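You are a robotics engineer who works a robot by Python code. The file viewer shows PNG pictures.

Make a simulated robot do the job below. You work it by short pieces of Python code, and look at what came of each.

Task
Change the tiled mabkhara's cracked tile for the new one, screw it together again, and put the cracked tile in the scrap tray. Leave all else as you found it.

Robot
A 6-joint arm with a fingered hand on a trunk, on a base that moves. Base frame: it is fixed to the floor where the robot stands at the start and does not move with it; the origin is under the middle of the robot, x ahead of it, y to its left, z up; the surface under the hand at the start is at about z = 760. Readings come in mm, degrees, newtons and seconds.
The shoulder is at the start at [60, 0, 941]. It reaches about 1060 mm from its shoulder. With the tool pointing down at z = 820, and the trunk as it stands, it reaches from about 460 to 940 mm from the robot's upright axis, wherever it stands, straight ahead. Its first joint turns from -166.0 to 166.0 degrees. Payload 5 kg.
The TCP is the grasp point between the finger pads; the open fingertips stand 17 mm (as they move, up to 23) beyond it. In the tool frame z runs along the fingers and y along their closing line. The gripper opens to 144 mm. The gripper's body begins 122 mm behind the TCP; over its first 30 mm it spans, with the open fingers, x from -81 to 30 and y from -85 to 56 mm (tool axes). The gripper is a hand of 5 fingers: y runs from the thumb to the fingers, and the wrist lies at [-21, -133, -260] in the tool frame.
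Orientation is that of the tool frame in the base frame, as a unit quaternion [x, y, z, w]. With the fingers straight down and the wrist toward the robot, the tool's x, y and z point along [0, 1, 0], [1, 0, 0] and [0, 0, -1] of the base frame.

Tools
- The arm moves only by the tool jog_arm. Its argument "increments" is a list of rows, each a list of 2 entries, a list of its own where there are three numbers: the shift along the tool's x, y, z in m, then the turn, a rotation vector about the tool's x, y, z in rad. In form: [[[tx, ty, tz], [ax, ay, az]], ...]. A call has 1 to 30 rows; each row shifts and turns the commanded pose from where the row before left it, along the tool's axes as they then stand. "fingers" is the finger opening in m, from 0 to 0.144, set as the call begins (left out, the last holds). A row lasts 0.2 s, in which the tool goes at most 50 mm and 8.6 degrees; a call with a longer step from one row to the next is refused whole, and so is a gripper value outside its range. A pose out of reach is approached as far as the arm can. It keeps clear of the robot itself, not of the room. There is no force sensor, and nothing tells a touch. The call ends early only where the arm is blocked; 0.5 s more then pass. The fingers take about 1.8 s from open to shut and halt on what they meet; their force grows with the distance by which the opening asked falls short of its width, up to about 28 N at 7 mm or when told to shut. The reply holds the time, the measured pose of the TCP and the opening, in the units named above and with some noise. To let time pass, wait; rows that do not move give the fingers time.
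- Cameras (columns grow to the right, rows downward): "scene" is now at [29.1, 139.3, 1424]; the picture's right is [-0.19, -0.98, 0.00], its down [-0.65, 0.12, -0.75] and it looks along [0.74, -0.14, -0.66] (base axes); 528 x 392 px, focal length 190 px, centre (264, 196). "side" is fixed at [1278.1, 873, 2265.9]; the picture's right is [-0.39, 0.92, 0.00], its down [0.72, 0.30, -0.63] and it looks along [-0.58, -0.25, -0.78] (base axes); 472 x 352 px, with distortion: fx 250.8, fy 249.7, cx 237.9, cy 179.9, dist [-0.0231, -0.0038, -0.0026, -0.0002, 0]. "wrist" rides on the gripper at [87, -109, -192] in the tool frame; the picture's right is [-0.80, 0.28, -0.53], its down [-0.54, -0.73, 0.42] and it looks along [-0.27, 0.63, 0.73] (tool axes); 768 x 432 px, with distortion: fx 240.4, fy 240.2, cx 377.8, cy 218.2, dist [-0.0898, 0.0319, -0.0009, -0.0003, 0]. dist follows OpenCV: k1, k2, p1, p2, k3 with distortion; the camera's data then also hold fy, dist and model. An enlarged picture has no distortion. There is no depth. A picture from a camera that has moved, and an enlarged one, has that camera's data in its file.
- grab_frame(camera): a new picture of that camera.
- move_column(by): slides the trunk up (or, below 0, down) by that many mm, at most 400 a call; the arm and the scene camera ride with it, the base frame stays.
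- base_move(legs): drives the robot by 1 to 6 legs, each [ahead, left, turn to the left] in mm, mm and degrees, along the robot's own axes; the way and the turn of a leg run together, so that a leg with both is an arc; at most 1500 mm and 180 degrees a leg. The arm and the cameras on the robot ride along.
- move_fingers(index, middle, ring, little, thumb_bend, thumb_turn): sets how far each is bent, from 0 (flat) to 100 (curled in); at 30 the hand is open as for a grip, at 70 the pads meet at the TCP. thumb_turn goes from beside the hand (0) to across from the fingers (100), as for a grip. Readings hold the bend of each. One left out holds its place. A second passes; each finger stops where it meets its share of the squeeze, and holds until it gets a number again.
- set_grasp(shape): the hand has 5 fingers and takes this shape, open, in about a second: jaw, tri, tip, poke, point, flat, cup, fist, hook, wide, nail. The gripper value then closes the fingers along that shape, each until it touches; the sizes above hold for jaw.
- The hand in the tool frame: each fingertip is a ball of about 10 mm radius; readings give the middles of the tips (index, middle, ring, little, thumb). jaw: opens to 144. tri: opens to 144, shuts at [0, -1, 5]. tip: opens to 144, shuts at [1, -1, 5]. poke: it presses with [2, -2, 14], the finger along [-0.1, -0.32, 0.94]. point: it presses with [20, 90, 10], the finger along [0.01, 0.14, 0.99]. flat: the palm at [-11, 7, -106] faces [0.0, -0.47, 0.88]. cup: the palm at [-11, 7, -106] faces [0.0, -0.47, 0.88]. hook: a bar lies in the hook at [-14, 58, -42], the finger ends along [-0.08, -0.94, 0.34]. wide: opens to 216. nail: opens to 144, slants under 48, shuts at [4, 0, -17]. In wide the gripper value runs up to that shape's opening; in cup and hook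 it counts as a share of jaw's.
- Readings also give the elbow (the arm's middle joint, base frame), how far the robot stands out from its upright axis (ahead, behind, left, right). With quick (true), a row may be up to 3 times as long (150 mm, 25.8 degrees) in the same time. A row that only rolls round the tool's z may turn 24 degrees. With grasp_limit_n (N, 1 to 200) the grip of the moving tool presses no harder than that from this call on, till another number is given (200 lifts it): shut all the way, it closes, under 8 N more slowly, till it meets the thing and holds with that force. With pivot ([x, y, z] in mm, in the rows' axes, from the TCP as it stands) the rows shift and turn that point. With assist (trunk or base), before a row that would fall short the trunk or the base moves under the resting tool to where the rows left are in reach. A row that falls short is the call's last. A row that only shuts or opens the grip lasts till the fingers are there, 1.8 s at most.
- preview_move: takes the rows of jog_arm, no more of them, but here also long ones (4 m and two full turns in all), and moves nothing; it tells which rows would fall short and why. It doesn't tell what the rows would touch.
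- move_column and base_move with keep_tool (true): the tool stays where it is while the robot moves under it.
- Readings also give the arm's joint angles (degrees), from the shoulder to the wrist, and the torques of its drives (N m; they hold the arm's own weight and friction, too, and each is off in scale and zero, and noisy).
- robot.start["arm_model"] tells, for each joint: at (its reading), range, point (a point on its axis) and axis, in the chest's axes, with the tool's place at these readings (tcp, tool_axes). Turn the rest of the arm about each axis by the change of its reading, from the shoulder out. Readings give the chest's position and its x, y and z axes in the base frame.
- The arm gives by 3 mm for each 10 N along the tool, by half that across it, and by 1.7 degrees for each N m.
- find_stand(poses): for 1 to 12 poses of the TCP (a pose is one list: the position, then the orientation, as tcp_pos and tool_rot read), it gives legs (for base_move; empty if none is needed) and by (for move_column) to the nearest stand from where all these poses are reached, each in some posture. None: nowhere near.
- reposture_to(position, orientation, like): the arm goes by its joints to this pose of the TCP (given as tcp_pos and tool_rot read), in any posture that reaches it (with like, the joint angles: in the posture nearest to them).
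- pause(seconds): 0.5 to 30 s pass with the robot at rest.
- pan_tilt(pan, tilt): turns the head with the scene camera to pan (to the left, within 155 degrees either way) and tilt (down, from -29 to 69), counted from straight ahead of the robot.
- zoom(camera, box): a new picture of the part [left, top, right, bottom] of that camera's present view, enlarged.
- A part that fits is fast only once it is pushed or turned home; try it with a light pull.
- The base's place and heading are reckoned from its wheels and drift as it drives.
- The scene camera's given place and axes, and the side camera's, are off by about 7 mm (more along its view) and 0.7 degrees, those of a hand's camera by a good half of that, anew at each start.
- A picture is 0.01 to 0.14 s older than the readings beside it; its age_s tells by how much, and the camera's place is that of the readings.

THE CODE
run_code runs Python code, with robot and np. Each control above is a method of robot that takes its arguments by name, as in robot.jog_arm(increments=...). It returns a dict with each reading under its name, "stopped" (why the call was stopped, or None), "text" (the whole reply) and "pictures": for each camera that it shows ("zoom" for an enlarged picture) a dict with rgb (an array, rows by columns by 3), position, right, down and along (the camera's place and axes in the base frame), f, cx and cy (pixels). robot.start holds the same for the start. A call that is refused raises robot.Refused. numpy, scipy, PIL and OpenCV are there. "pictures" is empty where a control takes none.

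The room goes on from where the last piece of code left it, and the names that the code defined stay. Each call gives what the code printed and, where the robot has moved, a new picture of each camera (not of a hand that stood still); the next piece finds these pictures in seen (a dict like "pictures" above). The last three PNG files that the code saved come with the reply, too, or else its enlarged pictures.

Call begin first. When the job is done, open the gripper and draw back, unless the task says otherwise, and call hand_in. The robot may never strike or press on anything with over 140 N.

Request:
begin()

```text
The code runs in /workdir/runs/start0.
time_s: 0.0
tcp_pos: [537.3, -22.0, 997.2]
tool_rot: [0.707, 0.707, 0.001, 0.0]
width: 143.5
shape: jaw
bend: [30.0, 30.0, 30.0, 30.0, 30.0, 97.0]
fingertips: [[8.5, 80.9, 5.5], [-15.9, 80.9, 5.9], [-38.6, 83.0, -0.6], [-61.2, 79.9, -25.1], [0.5, -82.8, 3.6]]
joint angles: [7.3, -16.9, 0.0, 116.7, -7.0, 50.7, -23.8]
joint torques: [0.2, -13.57, -0.54, -17.47, 0.27, -1.99, 0.11]
elbow: [-6.2, 11.2, 1289.7]
trunk travel left (down, up): [-350.0, 240.0]
robot x, y, heading: [-3.4, -2.1, -0.1]
stands out: [644.0, 319.0, 319.0, 319.0]
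chest position: [0.0, 0.1, 940.6]
chest axes: [[1.0, 0.0, -0.0004], [0.0, 1.0, -0.0003], [0.0004, 0.0003, 1.0]]
head pan, tilt: [-10.9, 41.4]
at 0 s; pictures: scene, wrist, side
```

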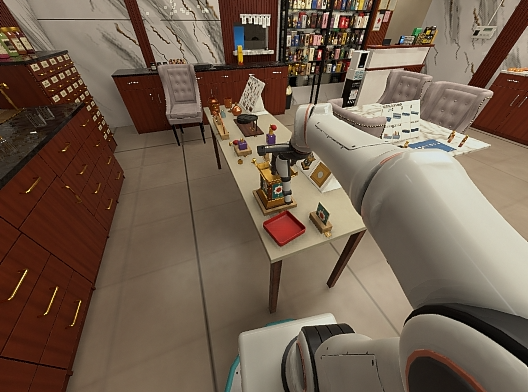

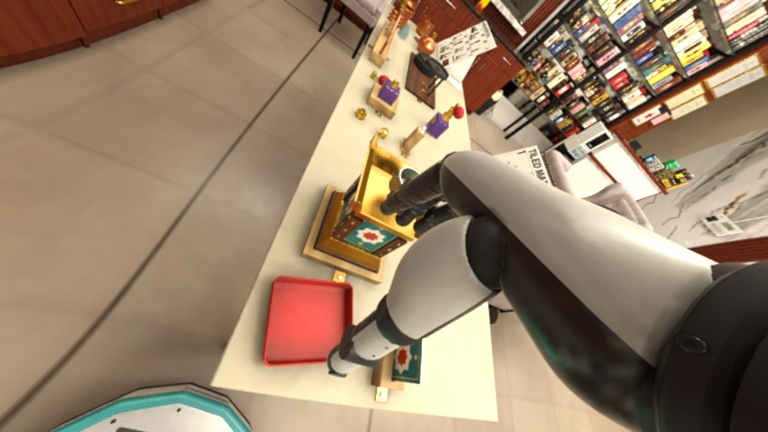

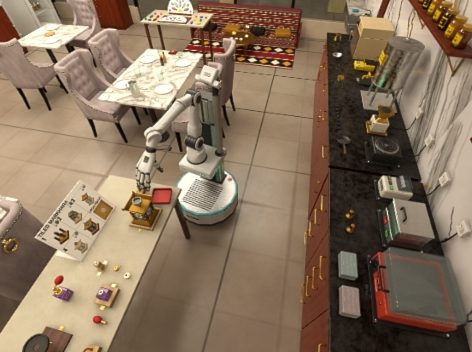

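```python
from PIL import Image
import cv2
def sv(p,name,scale=1):
    im=Image.fromarray(p['rgb'] if isinstance(p,dict) else p)
    if scale!=1: im=im.resize((int(im.width*scale),int(im.height*scale)),Image.LANCZOS)
    im.save(name)
print(robot.start['arm_model'])
print({k:v for k,v in robot.start['pictures']['wrist'].items() if k!='rgb'})
r=robot.zoom(camera='side',box=[30,175,130,265]); sv(r['pictures']['zoom'],'a.png')
print(r['pictures']['zoom']['rgb'].shape)
r=robot.zoom(camera='side',box=[100,165,190,245]); sv(r['pictures']['zoom'],'b.png')
r=robot.zoom(camera='scene',box=[240,140,360,250]); sv(r['pictures']['zoom'],'c.png')
```

```text
{'at': [7.29, -16.86, 0.0, 116.74, -6.96, 50.7, -23.79], 'range': [[-164.0, 164.0], [-84.0, 118.0], [0.0, 0.0], [2.0, 147.0], [-164.0, 164.0], [-164.0, 164.0], [-172.0, 172.0]], 'point': [[59.7, -0.3, -171.4], [59.6, -0.3, 0.3], [29.1, 3.6, 101.8], [-5.1, 7.8, 350.1], [129.8, -9.4, 366.2], [402.5, -44.3, 318.4], [444.6, -44.3, 262.6]], 'axis': [[0.0004, 0.0003, -1.0], [0.1269, 0.9919, 0.0004], [0.0, 0.0, 0.0], [0.1269, 0.9919, 0.0004], [0.9773, -0.1249, -0.1712], [0.58, 0.7924, -0.1888], [0.6022, 0.0003, -0.7984]], 'slides': [False, False, False, False, False, False, False], 'tcp': [535.9, -22.9, 58.3], 'tool_axes': [[0.0, 1.0, 0.0003], [1.0, 0.0, 0.0004], [0.0004, 0.0003, -1.0]]}
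{'position': array([ 427.7,   64.6, 1190.9]), 'right': array([ 0.2833, -0.7957,  0.5354]), 'down': array([-0.7257, -0.5428, -0.4228]), 'along': array([ 0.627 , -0.2688, -0.7312]), 'f': 240.4, 'cx': 377.8, 'cy': 218.2, 'fy': 240.2, 'dist': array([-0.0898,  0.0319, -0.0009, -0.0003,  0.    ]), 'model': 'radial', 'age_s': 0.019}
(351, 472, 3)
at 0 s; pictures: a.png, b.png, c.png
```

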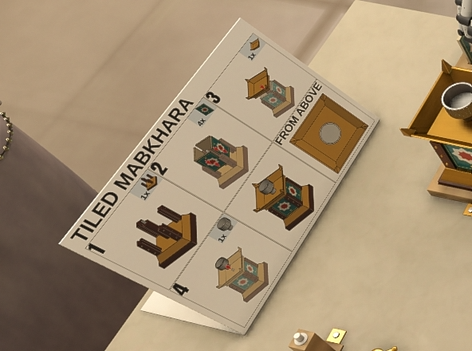

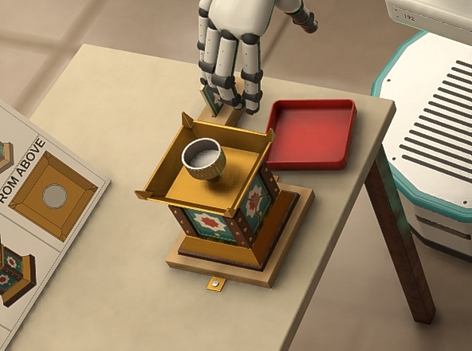

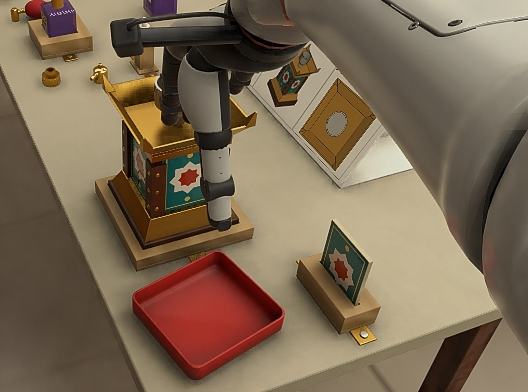

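```python
def rotimg(p,ang):
    return np.array(Image.fromarray(p['rgb']).resize((p['rgb'].shape[1]*2,p['rgb'].shape[0]*2),Image.LANCZOS).rotate(ang,Image.BICUBIC,expand=True))
r=robot.zoom(camera='side',box=[36,208,96,262]); sv(rotimg(r['pictures']['zoom'],-48),'a.png')
r=robot.zoom(camera='side',box=[56,178,116,232]); sv(rotimg(r['pictures']['zoom'],-48),'b.png')
r=robot.zoom(camera='side',box=[118,186,172,238]); sv(r['pictures']['zoom'],'c.png',2)
```

```text
at 0 s; pictures: a.png, b.png, c.png
```

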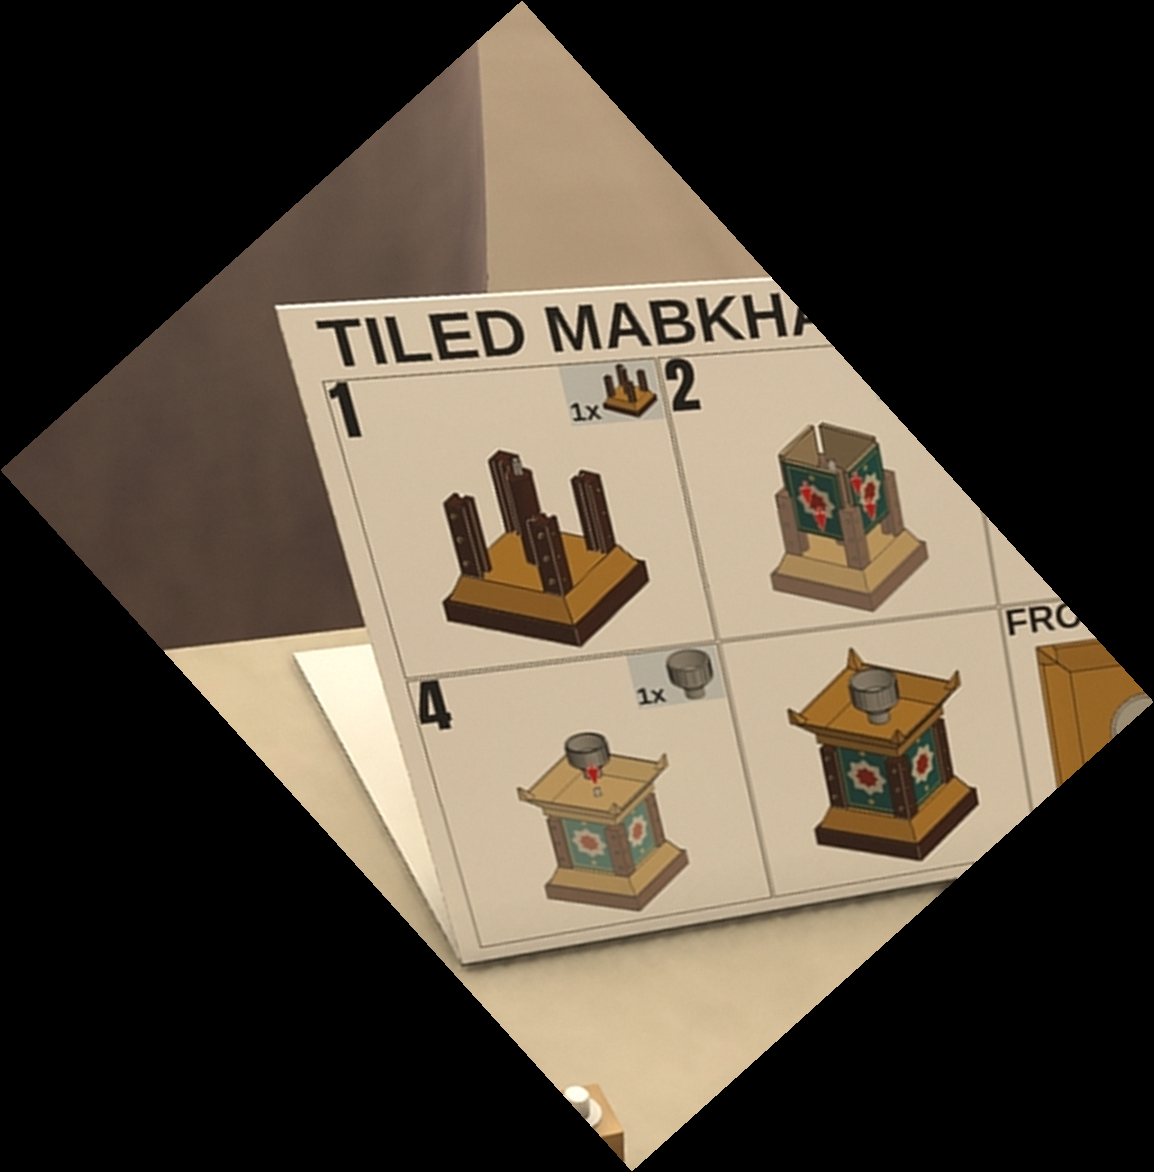

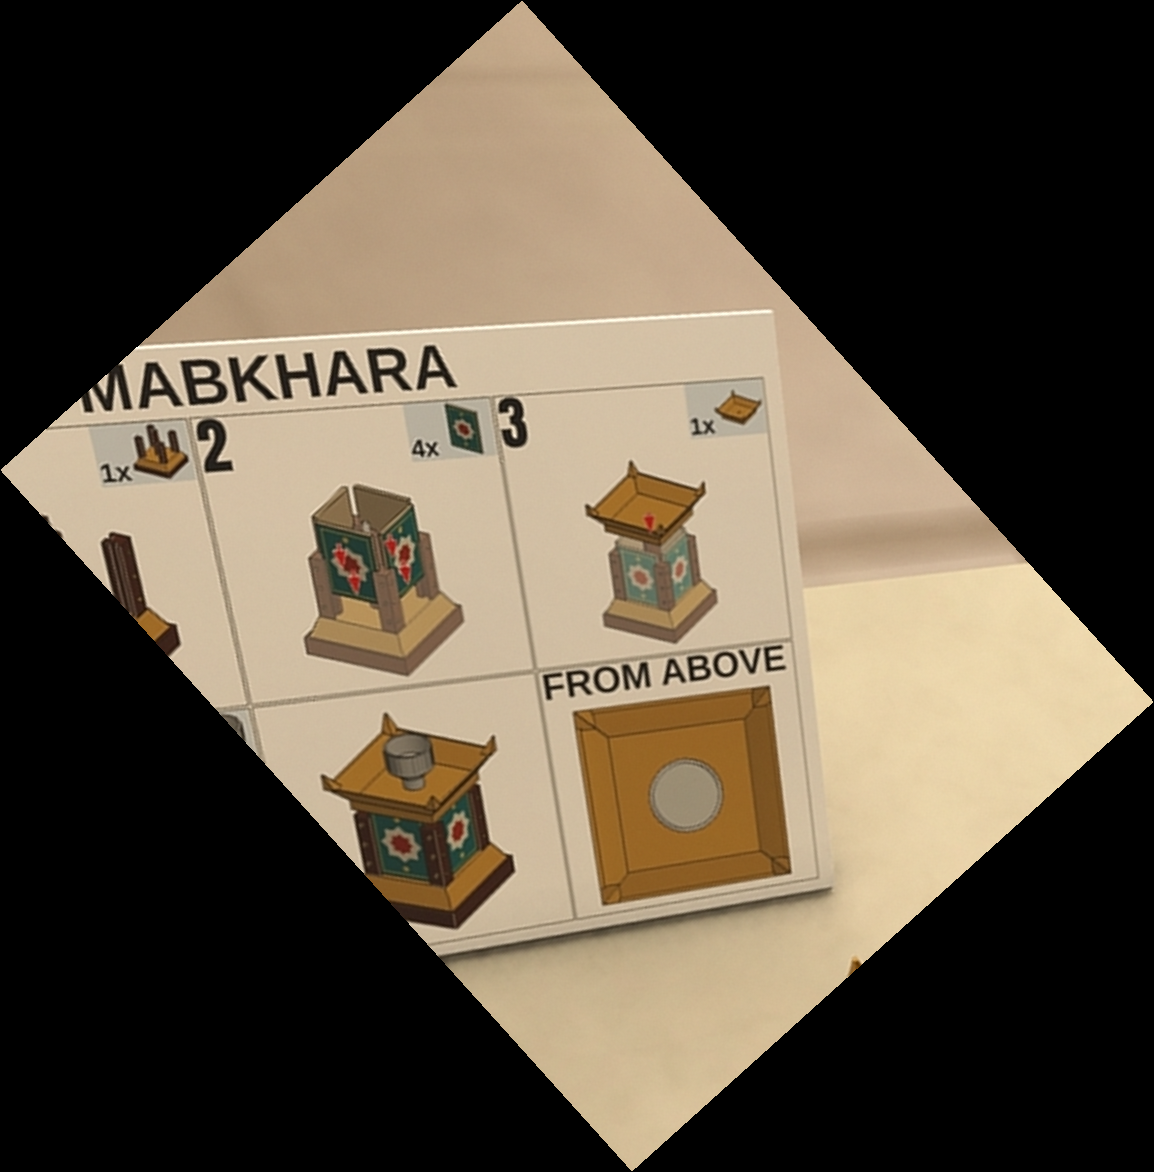

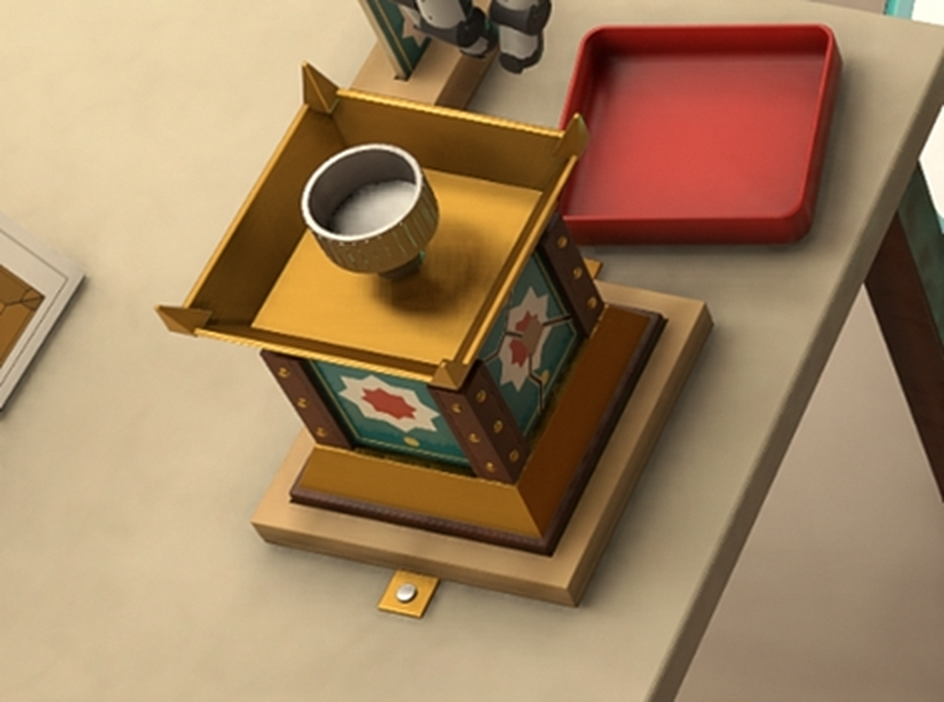

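```python
from scipy.spatial.transform import Rotation as Rot
import time, copy
def ray(p,u,v):
    if 'dist' in p and p['dist'] is not None and np.any(p['dist']):
        K=np.array([[p['f'],0,p['cx']],[0,p.get('fy',p['f']),p['cy']],[0,0,1]])
        x,y=cv2.undistortPointsIter(np.array([[[u,v]]],float),K,np.array(p['dist']),None,None,(3,100,1e-9))[0,0]
    else:
        x=(u-p['cx'])/p['f']; y=(v-p['cy'])/p.get('fy',p['f'])
    d=x*np.array(p['right'])+y*np.array(p['down'])+np.array(p['along'])
    return np.array(p['position'],float), d/np.linalg.norm(d)
def onz(p,u,v,z):
    o,d=ray(p,u,v); return o+d*(z-o[2])/d[2]
def proj(p,X):
    X=np.atleast_2d(np.array(X,float))-np.array(p['position'])
    x=X@np.array(p['right']); y=X@np.array(p['down']); z=X@np.array(p['along'])
    x=x/z;y=y/z
    if 'dist' in p and p['dist'] is not None:
        k1,k2,p1,p2,k3=p['dist']; r2=x*x+y*y; k=1+k1*r2+k2*r2**2+k3*r2**3
        x,y=x*k+2*p1*x*y+p2*(r2+2*x*x), y*k+p1*(r2+2*y*y)+2*p2*x*y
    return np.stack([p['f']*x+p['cx'],p.get('fy',p['f'])*y+p['cy']],1)
def tri(*obs):
    A=np.zeros((3,3));b=np.zeros(3);R=[]
    for p,u,v in obs:
        o,d=ray(p,u,v);M=np.eye(3)-np.outer(d,d);A+=M;b+=M@o;R.append((o,M))
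    X=np.linalg.solve(A,b)
    return X.round(1),[round(float(np.linalg.norm(M@(X-o))),1) for o,M in R]
np.set_printoptions(suppress=True,precision=2,linewidth=160)
P={}
def Z(cam,box,key=None,scale=2,fn=None):
    r=robot.zoom(camera=cam,box=[int(b) for b in box]); p=r['pictures']['zoom']
    q=dict(p)
    if scale!=1:
        q['rgb']=np.array(Image.fromarray(p['rgb']).resize((p['rgb'].shape[1]*scale,p['rgb'].shape[0]*scale),Image.LANCZOS))
        q['f']=p['f']*scale; q['cx']=(p['cx']+.5)*scale-.5; q['cy']=(p['cy']+.5)*scale-.5
        if 'fy' in p: q['fy']=p['fy']*scale
    if key: P[key]=q; sv(q,fn or key+'.png')
    return q
Z('side',[112,175,184,235],'s0');Z('scene',[245,145,345,250],'c0');Z('wrist',[250,125,490,425],'w0')
for k in P: print(k,{a:b for a,b in P[k].items() if a!='rgb'},P[k]['rgb'].shape)
```

```text
s0 {'position': array([1278.1,  873. , 2265.9]), 'right': array([-0.39,  0.92,  0.  ]), 'down': array([ 0.72,  0.3 , -0.63]), 'along': array([-0.58, -0.25, -0.78]), 'f': 2891.4, 'cx': 1514.9, 'cy': 56.5, 'age_s': 0.041} (702, 944, 3)
c0 {'position': array([  29.1,  139.3, 1424. ]), 'right': array([-0.19, -0.98,  0.  ]), 'down': array([-0.65,  0.12, -0.75]), 'along': array([ 0.74, -0.14, -0.66]), 'f': 1419.8, 'cx': 297.1, 'cy': 381.3, 'age_s': 0.05} (784, 1056, 3)
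w0 {'position': array([ 427.7,   64.6, 1190.9]), 'right': array([ 0.28, -0.8 ,  0.54]), 'down': array([-0.73, -0.54, -0.42]), 'along': array([ 0.63, -0.27, -0.73]), 'f': 659.2, 'cx': 791.1, 'cy': 264.7, 'age_s': 0.019} (870, 1536, 3)
at 0 s; pictures: s0.png, c0.png, w0.png
```

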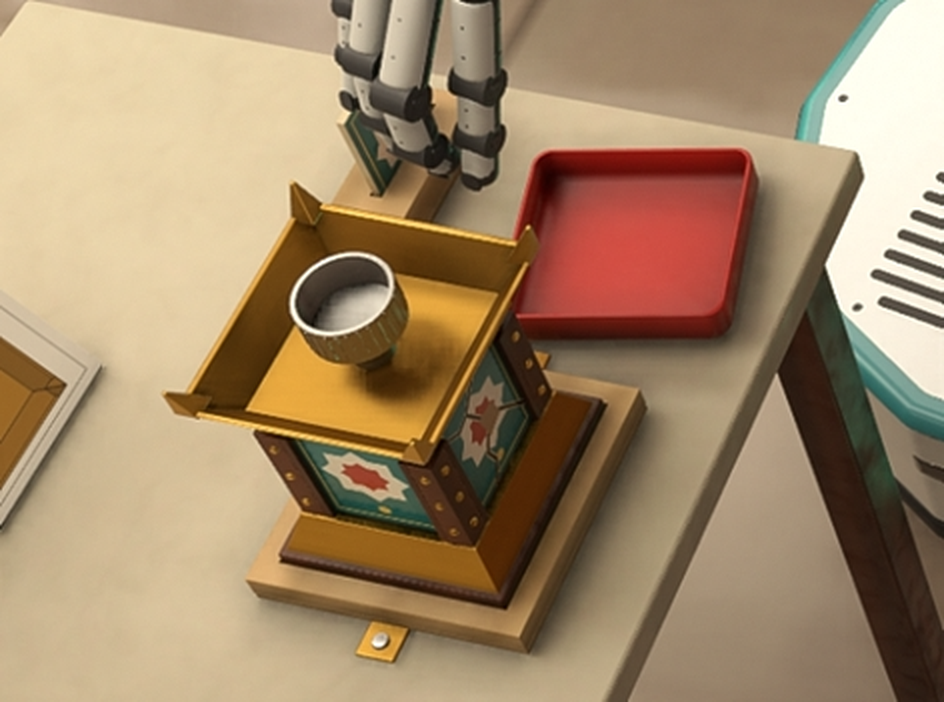

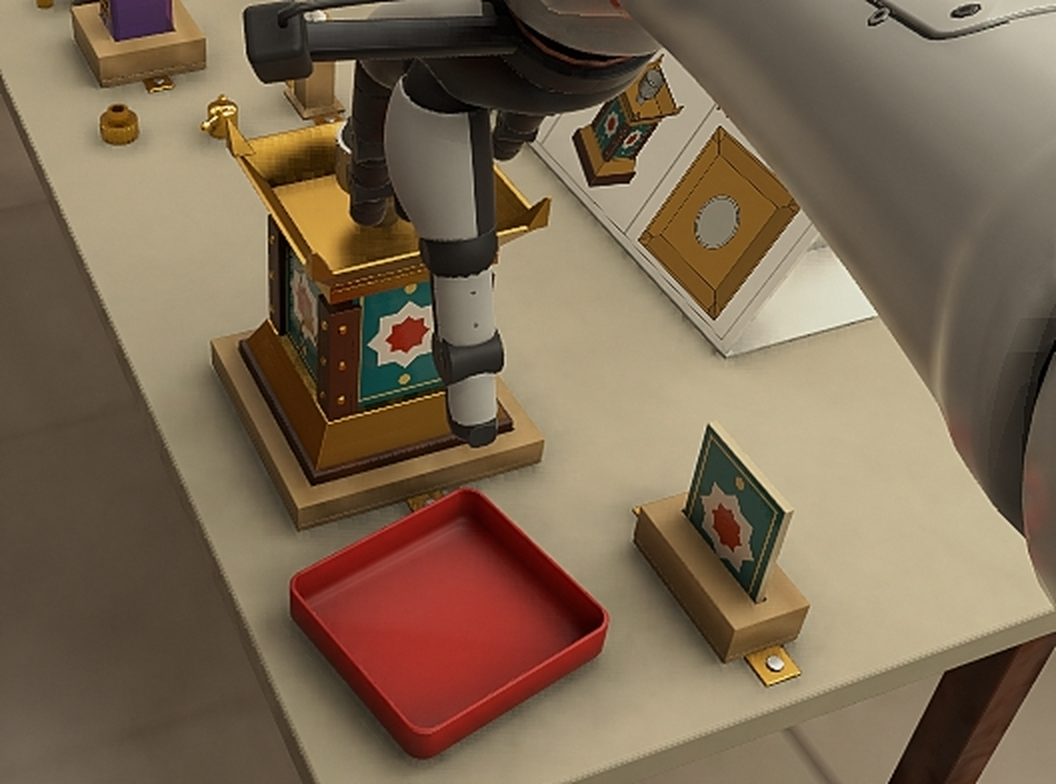

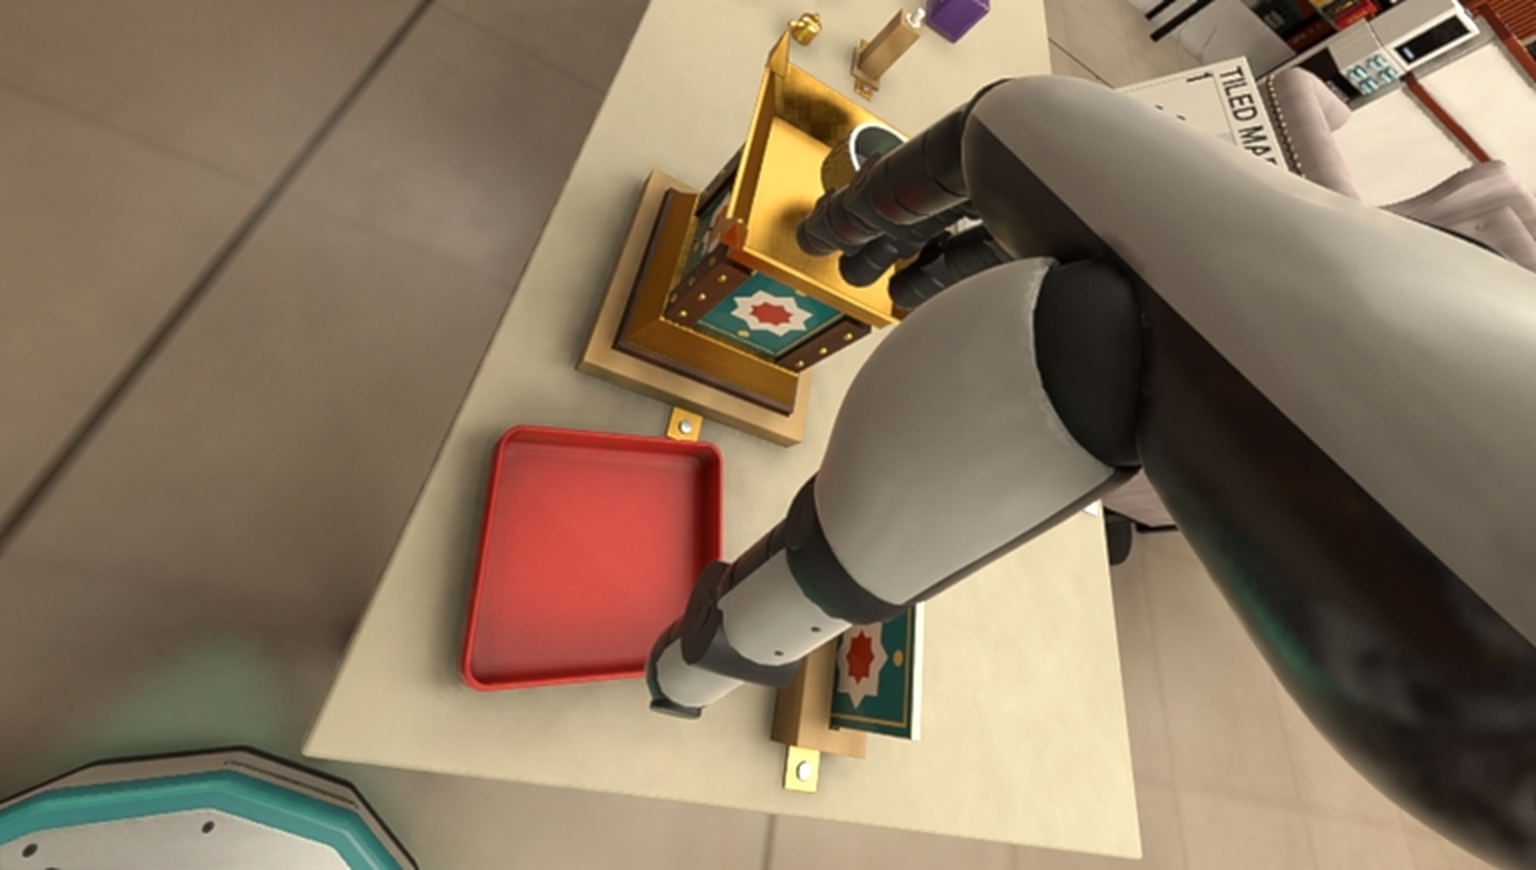

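```python
s,c,w=P['s0'],P['c0'],P['w0']
print('horn near-left',tri((s,528,228),(c,312,254),(w,738,222)))
print('horn far-left',tri((s,420,443),(c,227,120),(w,788,33)))
print('horn near-right',tri((s,293,183),(c,550,198)))
print('horn far right',onz(s,164,394,925))
print('jig nl top',tri((s,641,390),(c,298,514),(w,579,360)))
print('jig fl top',tri((s,524,636),(c,211,341),(w,654,171)))
print('jig fr',onz(s,247,581,775))
print('screw jig',tri((c,430,501),(w,685,427)))
print('screw holder',tri((c,775,663),(w,804,771)))
print('table corner',tri((s,856,152),(w,304,752)))
print('table corner2',tri((s,28,3),(w,1141,857)))
print('new tile top near',tri((c,788,510),(w,913,739)))
print('new tile top far',tri((c,711,425),(s,345,124)))
for z in (930,940,950): print('cup',onz(s,343,293,z))
for a in [(520,425),(721,446),(466,688)]: print('tray',onz(w,*a,780))
for a in [(463,489),(609,618),(426,736),(291,584)]: print('tray',onz(c,*a,780))
for a in [(100,365),(0,530)]: print('sheet',onz(s,*a,760))
for a in [(727,354),(535,150),(880,318)]: print('sheet',onz(c,*a,760))
```

```text
horn near-left (array([635.3,  11.4, 963.6]), [3.5, 5.6, 7.1])
horn far-left (array([775. ,  37.5, 966.5]), [1.3, 5.9, 5.6])
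horn near-right (array([ 664.3, -128.8,  968. ]), [1.0, 1.0])
horn far right [ 788.03 -134.74  925.  ]
jig nl top (array([617.8,  23.6, 781.5]), [4.3, 3.9, 6.9])
jig fl top (array([785.4,  52.7, 784.2]), [1.2, 6.7, 7.0])
jig fr [ 816.64 -119.44  775.  ]
screw jig (array([596.2, -50.9, 805.4]), [0.7, 0.7])
screw holder (array([ 457.5, -211.3,  784.4]), [2.8, 2.8])
table corner (array([395.9,  35.8, 756.4]), [5.7, 5.7])
table corner2 (array([ 497.7, -577. ,  736.5]), [3.9, 3.9])
new tile top near (array([ 480.7, -205.4,  883. ]), [3.8, 3.8])
new tile top far (array([ 567.6, -205.7,  866.8]), [0.7, 0.7])
cup [697.67 -82.93 930.  ]
cup [702.02 -75.78 940.  ]
cup [706.36 -68.62 950.  ]
tray [557.89  35.93 780.  ]
tray [608.2 -86.9 780. ]
tray [434.6   -8.36 780.  ]
tray [625.92 -82.6  780.  ]
tray [ 509.95 -136.81  780.  ]
tray [452.12 -12.57 780.  ]
tray [569.66  38.64 780.  ]
sheet [ 726.26 -308.9   760.  ]
sheet [ 841.68 -285.53  760.  ]
sheet [ 739.73 -314.46  760.  ]
sheet [1028.29 -263.63  760.  ]
sheet [ 757.19 -443.57  760.  ]
at 0 s; pictures: none, as the robot has not moved
```

```python
rs=[robot.pause(seconds=0.5) for i in range(5)]
for r in rs: print(r['tcp_pos'],r['tool_rot'],r['joint angles'] if 'joint angles' in r else r.keys())
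print(rs[0].keys()); print(rs[0]['text'])
r=robot.grab_frame(camera='wrist'); print(r.keys()); print(r['text'])
p=r['pictures']['wrist']; print(repr(p['position']),[list(p[k]) for k in('right','down','along')])
p=P['w0']; print([list(p[k]) for k in('position','right','down','along')])
```

```text
[537.2, -22.1, 997.2] [0.707, 0.707, 0.001, 0.0] [7.3, -16.9, 0.0, 116.7, -7.0, 50.7, -23.8]
[537.3, -22.0, 997.2] [0.707, 0.707, 0.001, 0.0] [7.3, -16.9, 0.0, 116.7, -7.0, 50.7, -23.8]
[537.3, -22.0, 997.2] [0.707, 0.707, 0.001, 0.0] [7.3, -16.9, 0.0, 116.7, -7.0, 50.7, -23.8]
[537.3, -22.0, 997.2] [0.707, 0.707, 0.001, 0.0] [7.3, -16.9, 0.0, 116.7, -7.0, 50.7, -23.8]
[537.3, -22.0, 997.2] [0.707, 0.707, 0.001, 0.0] [7.3, -16.9, 0.0, 116.7, -7.0, 50.7, -23.8]
dict_keys(['stopped', 'text', 'time_s', 'tcp_pos', 'tool_rot', 'width', 'shape', 'bend', 'fingertips', 'joint angles', 'joint torques', 'elbow', 'trunk travel left (down, up)', 'robot x, y, heading', 'stands out', 'chest position', 'chest axes', 'head pan, tilt', 'pictures'])
time_s: 0.5
tcp_pos: [537.2, -22.1, 997.2]
tool_rot: [0.707, 0.707, 0.001, 0.0]
width: 143.5
shape: jaw
bend: [30.0, 30.0, 30.0, 30.0, 30.0, 97.0]
fingertips: [[8.5, 80.9, 5.5], [-15.9, 80.9, 5.9], [-38.6, 83.0, -0.6], [-61.2, 79.9, -25.1], [0.5, -82.8, 3.6]]
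joint angles: [7.3, -16.9, 0.0, 116.7, -7.0, 50.7, -23.8]
joint torques: [0.34, -13.56, -0.55, -17.74, 0.27, -2.04, 0.12]
elbow: [-6.2, 11.2, 1289.7]
trunk travel left (down, up): [-350.0, 240.0]
robot x, y, heading: [-3.4, -2.1, -0.1]
stands out: [644.0, 319.0, 319.0, 319.0]
chest position: [0.0, 0.1, 940.6]
chest axes: [[1.0, 0.0, -0.0004], [0.0, 1.0, -0.0003], [0.0004, 0.0003, 1.0]]
head pan, tilt: [-10.9, 41.4]
dict_keys(['stopped', 'text', 'taken', 'pictures'])
taken
array([ 427.6,   64.6, 1190.9]) [[np.float64(0.2833), np.float64(-0.7957), np.float64(0.5354)], [np.float64(-0.7257), np.float64(-0.5429), np.float64(-0.4227)], [np.float64(0.6271), np.float64(-0.2688), np.float64(-0.7312)]]
[[np.float64(427.7), np.float64(64.6), np.float64(1190.9)], [np.float64(0.2833), np.float64(-0.7957), np.float64(0.5354)], [np.float64(-0.7257), np.float64(-0.5428), np.float64(-0.4228)], [np.float64(0.627), np.float64(-0.2688), np.float64(-0.7312)]]
at 3 s; pictures: scene, wrist, side
```

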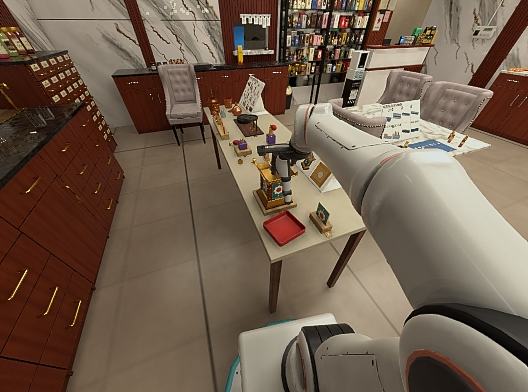

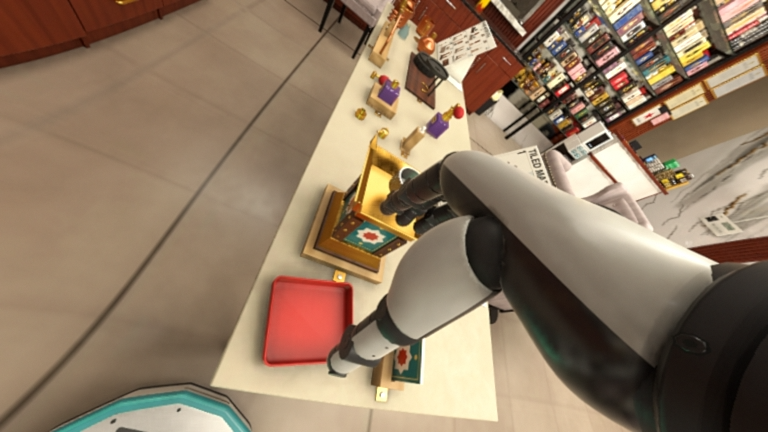

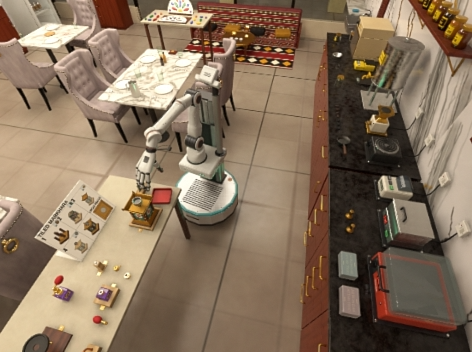

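```python
R0=np.array([[0,1,0],[1,0,0],[0,0,-1.]]).T
def Rz(a): return Rot.from_euler('z',a,degrees=True).as_matrix()
def Rx(a): return Rot.from_euler('x',a,degrees=True).as_matrix()
def Ry(a): return Rot.from_euler('y',a,degrees=True).as_matrix()
def RD(yaw): return Rz(yaw)@R0     # tool down, tool y heading = yaw
S={'r':rs[-1]}
def upd(r): S['r']=r; return r
def cur():
    r=S['r']; return np.array(r['tcp_pos'],float), Rot.from_quat(r['tool_rot']).as_matrix()
CMD={'p':cur()[0],'R':RD(0)}
def mkrows(p0,Ra,p1,Rb,step=20,astep=5,n=None):
    p0=np.array(p0,float);p1=np.array(p1,float)
    rv=Rot.from_matrix(Ra.T@Rb).as_rotvec()
    if n is None: n=int(max(1,np.ceil(np.linalg.norm(p1-p0)/step-1e-6),np.ceil(np.degrees(np.linalg.norm(rv))/astep-1e-6)))
    rows=[];R=Ra.copy()
    for i in range(n):
        rows.append([list(map(float,R.T@(p1-p0)/n/1000)),list(map(float,rv/n))]); R=R@Rot.from_rotvec(rv/n).as_matrix()
    return rows
def yawof(R): return np.degrees(np.arctan2(R[1,1],R[0,1]))
def st(tag=''):
    r=S['r'];p,R=cur()
    e=np.degrees(Rot.from_matrix(R@CMD['R'].T).as_rotvec())
    print(tag,'t',r['time_s'],'p',p,'yaw %.1f'%yawof(R),'dP',p-CMD['p'],'dR',e,'w',r['width'],'tq',r['joint torques'],'stop',r['stopped'])
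def go(p=None,R=None,step=20,astep=5,fingers=None,lim=None,quiet=False,hold=0,**kw):
    p=CMD['p'] if p is None else np.array(p,float); R=CMD['R'] if R is None else R
    rows=mkrows(CMD['p'],CMD['R'],p,R,step,astep)+[[[0,0,0],[0,0,0]]]*hold
    if fingers is not None: kw['fingers']=fingers/1000
    if lim is not None: kw['grasp_limit_n']=lim
    for i in range(0,len(rows),30):
        r=upd(robot.jog_arm(increments=rows[i:i+30],**kw))
        if r['stopped']:
            print('STOPPED',r['stopped'],r['text']); CMD['p'],CMD['R']=cur(); st(); raise RuntimeError('stopped')
    CMD['p']=p.copy();CMD['R']=R.copy()
    if not quiet: st()
    return r
AM=robot.start['arm_model']
J=[0,1,3,4,5,6]
def fk(q,chest=None):
    p=np.array(AM['tcp'],float);R=np.array(AM['tool_axes'],float).T
    for j in J[::-1]:
        Rj=Rot.from_rotvec(np.radians(q[j]-AM['at'][j])*np.array(AM['axis'][j])/np.linalg.norm(AM['axis'][j])).as_matrix();o=np.array(AM['point'][j])
        p=o+Rj@(p-o);R=Rj@R
    if chest is None: chest=np.array(S['r']['chest position'])
    return p+chest,R
from scipy.optimize import least_squares
def ik(p,R,q0,chest=None):
    def f(x):
        q=np.zeros(7);q[J]=x;a,B=fk(q,chest)
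        return np.r_[a-p,300*Rot.from_matrix(B@R.T).as_rotvec()]
    s=least_squares(f,np.array(q0,float)[J]);q=np.zeros(7);q[J]=s.x
    return q,np.linalg.norm(s.fun)
q=S['r']['joint angles']
for sgn in (1,-1):
    q=S['r']['joint angles']
    for y in range(0,181,15):
        q,e=ik([720,-46,965],RD(sgn*y),q); print(sgn*y,q.round(0),round(e,1))
```

```text
0 [  7.  14.   0.  89.  -6.  48. -23.] 0.0
15 [ 11.  16.   0.  85.   7.  54. -50.] 0.0
30 [ 13.  20.   0.  80.  13.  65. -73.] 0.0
45 [ 15.  26.   0.  72.  13.  78. -92.] 0.0
60 [  16.   33.    0.   62.    9.   93. -109.] 0.0
75 [  16.   41.    0.   49.    1.  111. -126.] 0.0
90 [  15.   53.    0.   28.  -13.  134. -146.] 0.0
105 [  13.   62.    0.   12.  -36.  163. -177.] 15.8
120 [  12.   59.    0.   18.  -57.  180. -209.] 36.2
135 [  10.   54.    0.   26.  -64.  180. -225.] 56.1
150 [   7.   51.    0.   32.  -73.  180. -241.] 71.5
165 [   4.   50.    0.   35.  -82.  180. -257.] 79.7
180 [   2.   49.    0.   37.  -92.  180. -273.] 79.3
0 [  7.  14.   0.  89.  -6.  48. -23.] 0.0
-15 [  3.  13.   0.  90. -23.  48.   5.] 0.0
-30 [ -0.  14.   0.  88. -39.  55.  27.] 0.0
-45 [ -3.  17.   0.  84. -51.  67.  43.] 0.0
-60 [ -6.  22.   0.  78. -59.  80.  53.] 0.0
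-75 [ -7.  28.   0.  69. -66.  96.  59.] 0.0
-90 [ -8.  35.   0.  59. -73. 112.  61.] 0.0
-105 [ -7.  43.   0.  44. -84. 133.  58.] 0.0
-120 [  -6.   56.    0.   23. -124.  180.   24.] 2.6
-135 [  -5.   52.    0.   30. -118.  180.   40.] 29.6
-150 [  -3.   50.    0.   34. -110.  180.   56.] 52.9
-165 [  -1.   49.    0.   37. -102.  180.   71.] 70.1
-180 [  2.  49.   0.  37. -92. 180.  87.] 79.3
at 3 s; pictures: none, as the robot has not moved
```

```python
go([537,-22,1080])
V=[]
def look(X,half,cam='wrist',key=None,scale=1):
    # zoom about the world point X, half = half-width in source px
    p=robot.grab_frame(camera=cam)['pictures'][cam]
    u,v=proj(p,X)[0];H,W=p['rgb'].shape[:2];hh=half*H/W
    u=np.clip(u,half,W-half);v=np.clip(v,hh,H-hh)
    q=Z(cam,[round(u-half),round(v-hh),round(u+half),round(v+hh)],key,scale)
    q['tcp'],q['R']=cur(); q['full']=p
    return q
def survey(p,R):
    go(p,R); upd(robot.pause(seconds=0.5))
    a=look([700,-40,870],150); b=look([520,-120,800],150)
    V.append((a,b,a['full']))
survey([600,-100,1080],RD(0))
survey([640,-100,1080],RD(-25))
survey([640,-60,1080],RD(-55))
def tile_(ims,cols):
    ims=[i['rgb'] if isinstance(i,dict) else i for i in ims]
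    H=max(i.shape[0] for i in ims);W=max(i.shape[1] for i in ims)
    rows=(len(ims)+cols-1)//cols; o=np.zeros((H*rows,W*cols,3),np.uint8)
    for k,i in enumerate(ims): o[k//cols*H:k//cols*H+i.shape[0],k%cols*W:k%cols*W+i.shape[1]]=i
    return o
sv(tile_([x for v in V for x in v[:2]],2),'a.png')
```

```text
t 4.0 p [ 538.   -21.2 1082.6] yaw 0.0 dP [1.  0.8 2.6] dR [-0.08 -0.08  0.  ] w 143.5 tq [0.19, -12.99, -0.46, -17.53, 0.21, -1.79, 0.1] stop None
 t 6.2 p [ 599.4 -100.7 1081.9] yaw -0.0 dP [-0.6 -0.7  1.9] dR [ 0.08 -0.08  0.  ] w 143.5 tq [-0.3, -18.99, -0.34, -17.59, 0.63, -1.63, 0.14] stop None
 t 8.2 p [ 639.8  -99.8 1082.2] yaw -25.2 dP [-0.2  0.2  2.2] dR [-0.35 -0.09 -0.16] w 143.5 tq [-0.19, -20.48, -0.45, -17.64, -0.73, -2.16, 0.14] stop None
 t 10.4 p [ 639.1  -59.3 1081.8] yaw -54.8 dP [-0.9  0.7  1.8] dR [0.   0.   0.17] w 143.8 tq [0.64, -22.11, -0.16, -16.79, -2.24, -1.67, 0.08] stop None
at 11 s; pictures: scene, wrist, side, a.png
```

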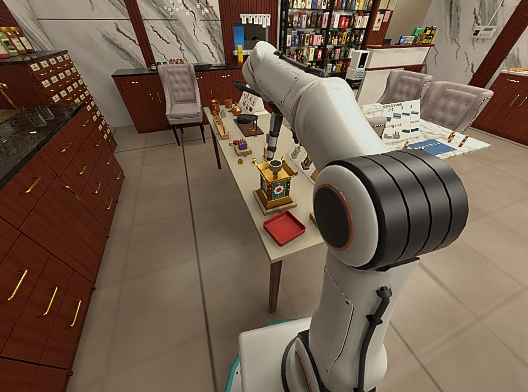

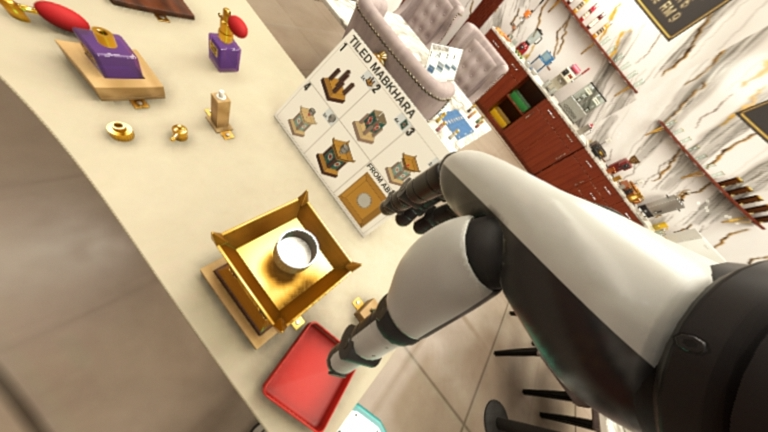

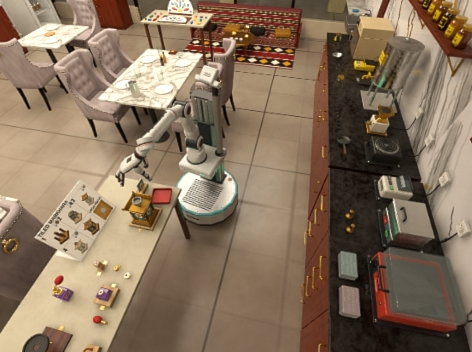

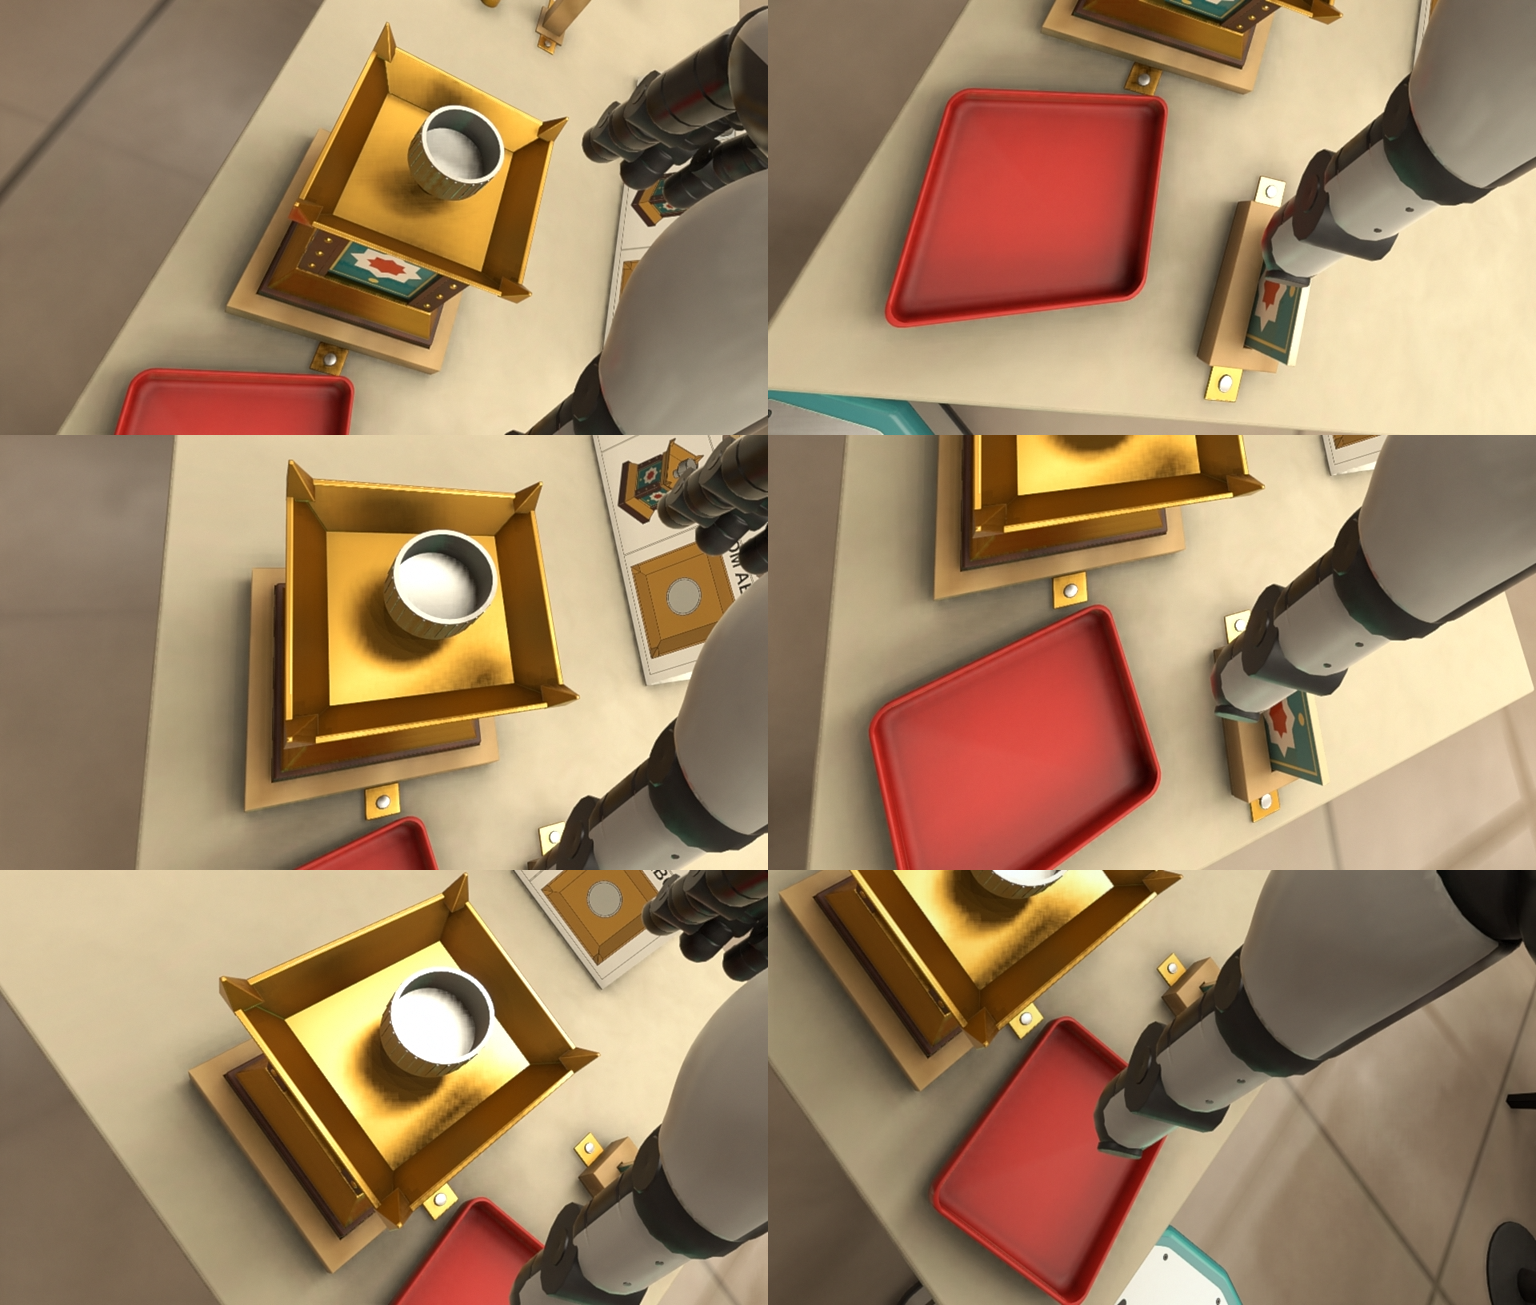

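```python
survey([640,30,1080],RD(-80))
survey([620,120,1060],RD(-80))
survey([520,-120,1070],RD(-80))
survey([560,-200,1080],RD(-20))
survey([640,-170,1100],RD(30))
survey([700,-190,1110],RD(60))
sv(tile_([x for v in V[3:6] for x in v[:2]],2),'a.png');sv(tile_([x for v in V[6:9] for x in v[:2]],2),'b.png')
```

```text
t 12.5 p [ 640.    29.6 1082.3] yaw -80.2 dP [ 0.  -0.4  2.3] dR [-0.2  -0.36 -0.24] w 143.8 tq [0.42, -26.18, -0.15, -14.85, -2.66, -1.39, 0.1] stop None
 t 15.0 p [ 619.3  119.2 1062.7] yaw -80.1 dP [-0.7 -0.8  2.7] dR [-0.21 -0.25 -0.13] w 143.8 tq [0.07, -26.51, -0.18, -14.56, -2.55, -1.39, 0.08] stop None
 t 19.4 p [ 520.6 -120.4 1071.8] yaw -80.2 dP [ 0.6 -0.4  1.8] dR [-0.09 -0.24 -0.24] w 143.8 tq [-0.16, -16.19, -0.46, -15.95, -2.79, -1.33, 0.11] stop None
 t 22.8 p [ 559.8 -199.7 1082.7] yaw -19.7 dP [-0.2  0.3  2.7] dR [-0.23  0.12  0.3 ] w 143.8 tq [0.77, -18.38, -0.35, -17.58, 0.15, -2.08, 0.14] stop None
 t 26.3 p [ 637.2 -170.2 1101.7] yaw 29.8 dP [-2.8 -0.2  1.7] dR [-0.2   0.11 -0.16] w 143.8 tq [-0.06, -26.64, -0.47, -16.03, 2.11, -0.09, 0.19] stop None
 t 28.4 p [ 686.2 -186.1 1108.4] yaw 52.7 dP [-13.8   3.9  -1.6] dR [-0.17 -0.19 -7.34] w 143.8 tq [-0.14, -35.5, -0.13, -12.91, 2.08, 1.19, 0.19] stop None
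at 29 s; pictures: scene, wrist, side, a.png, b.png
```

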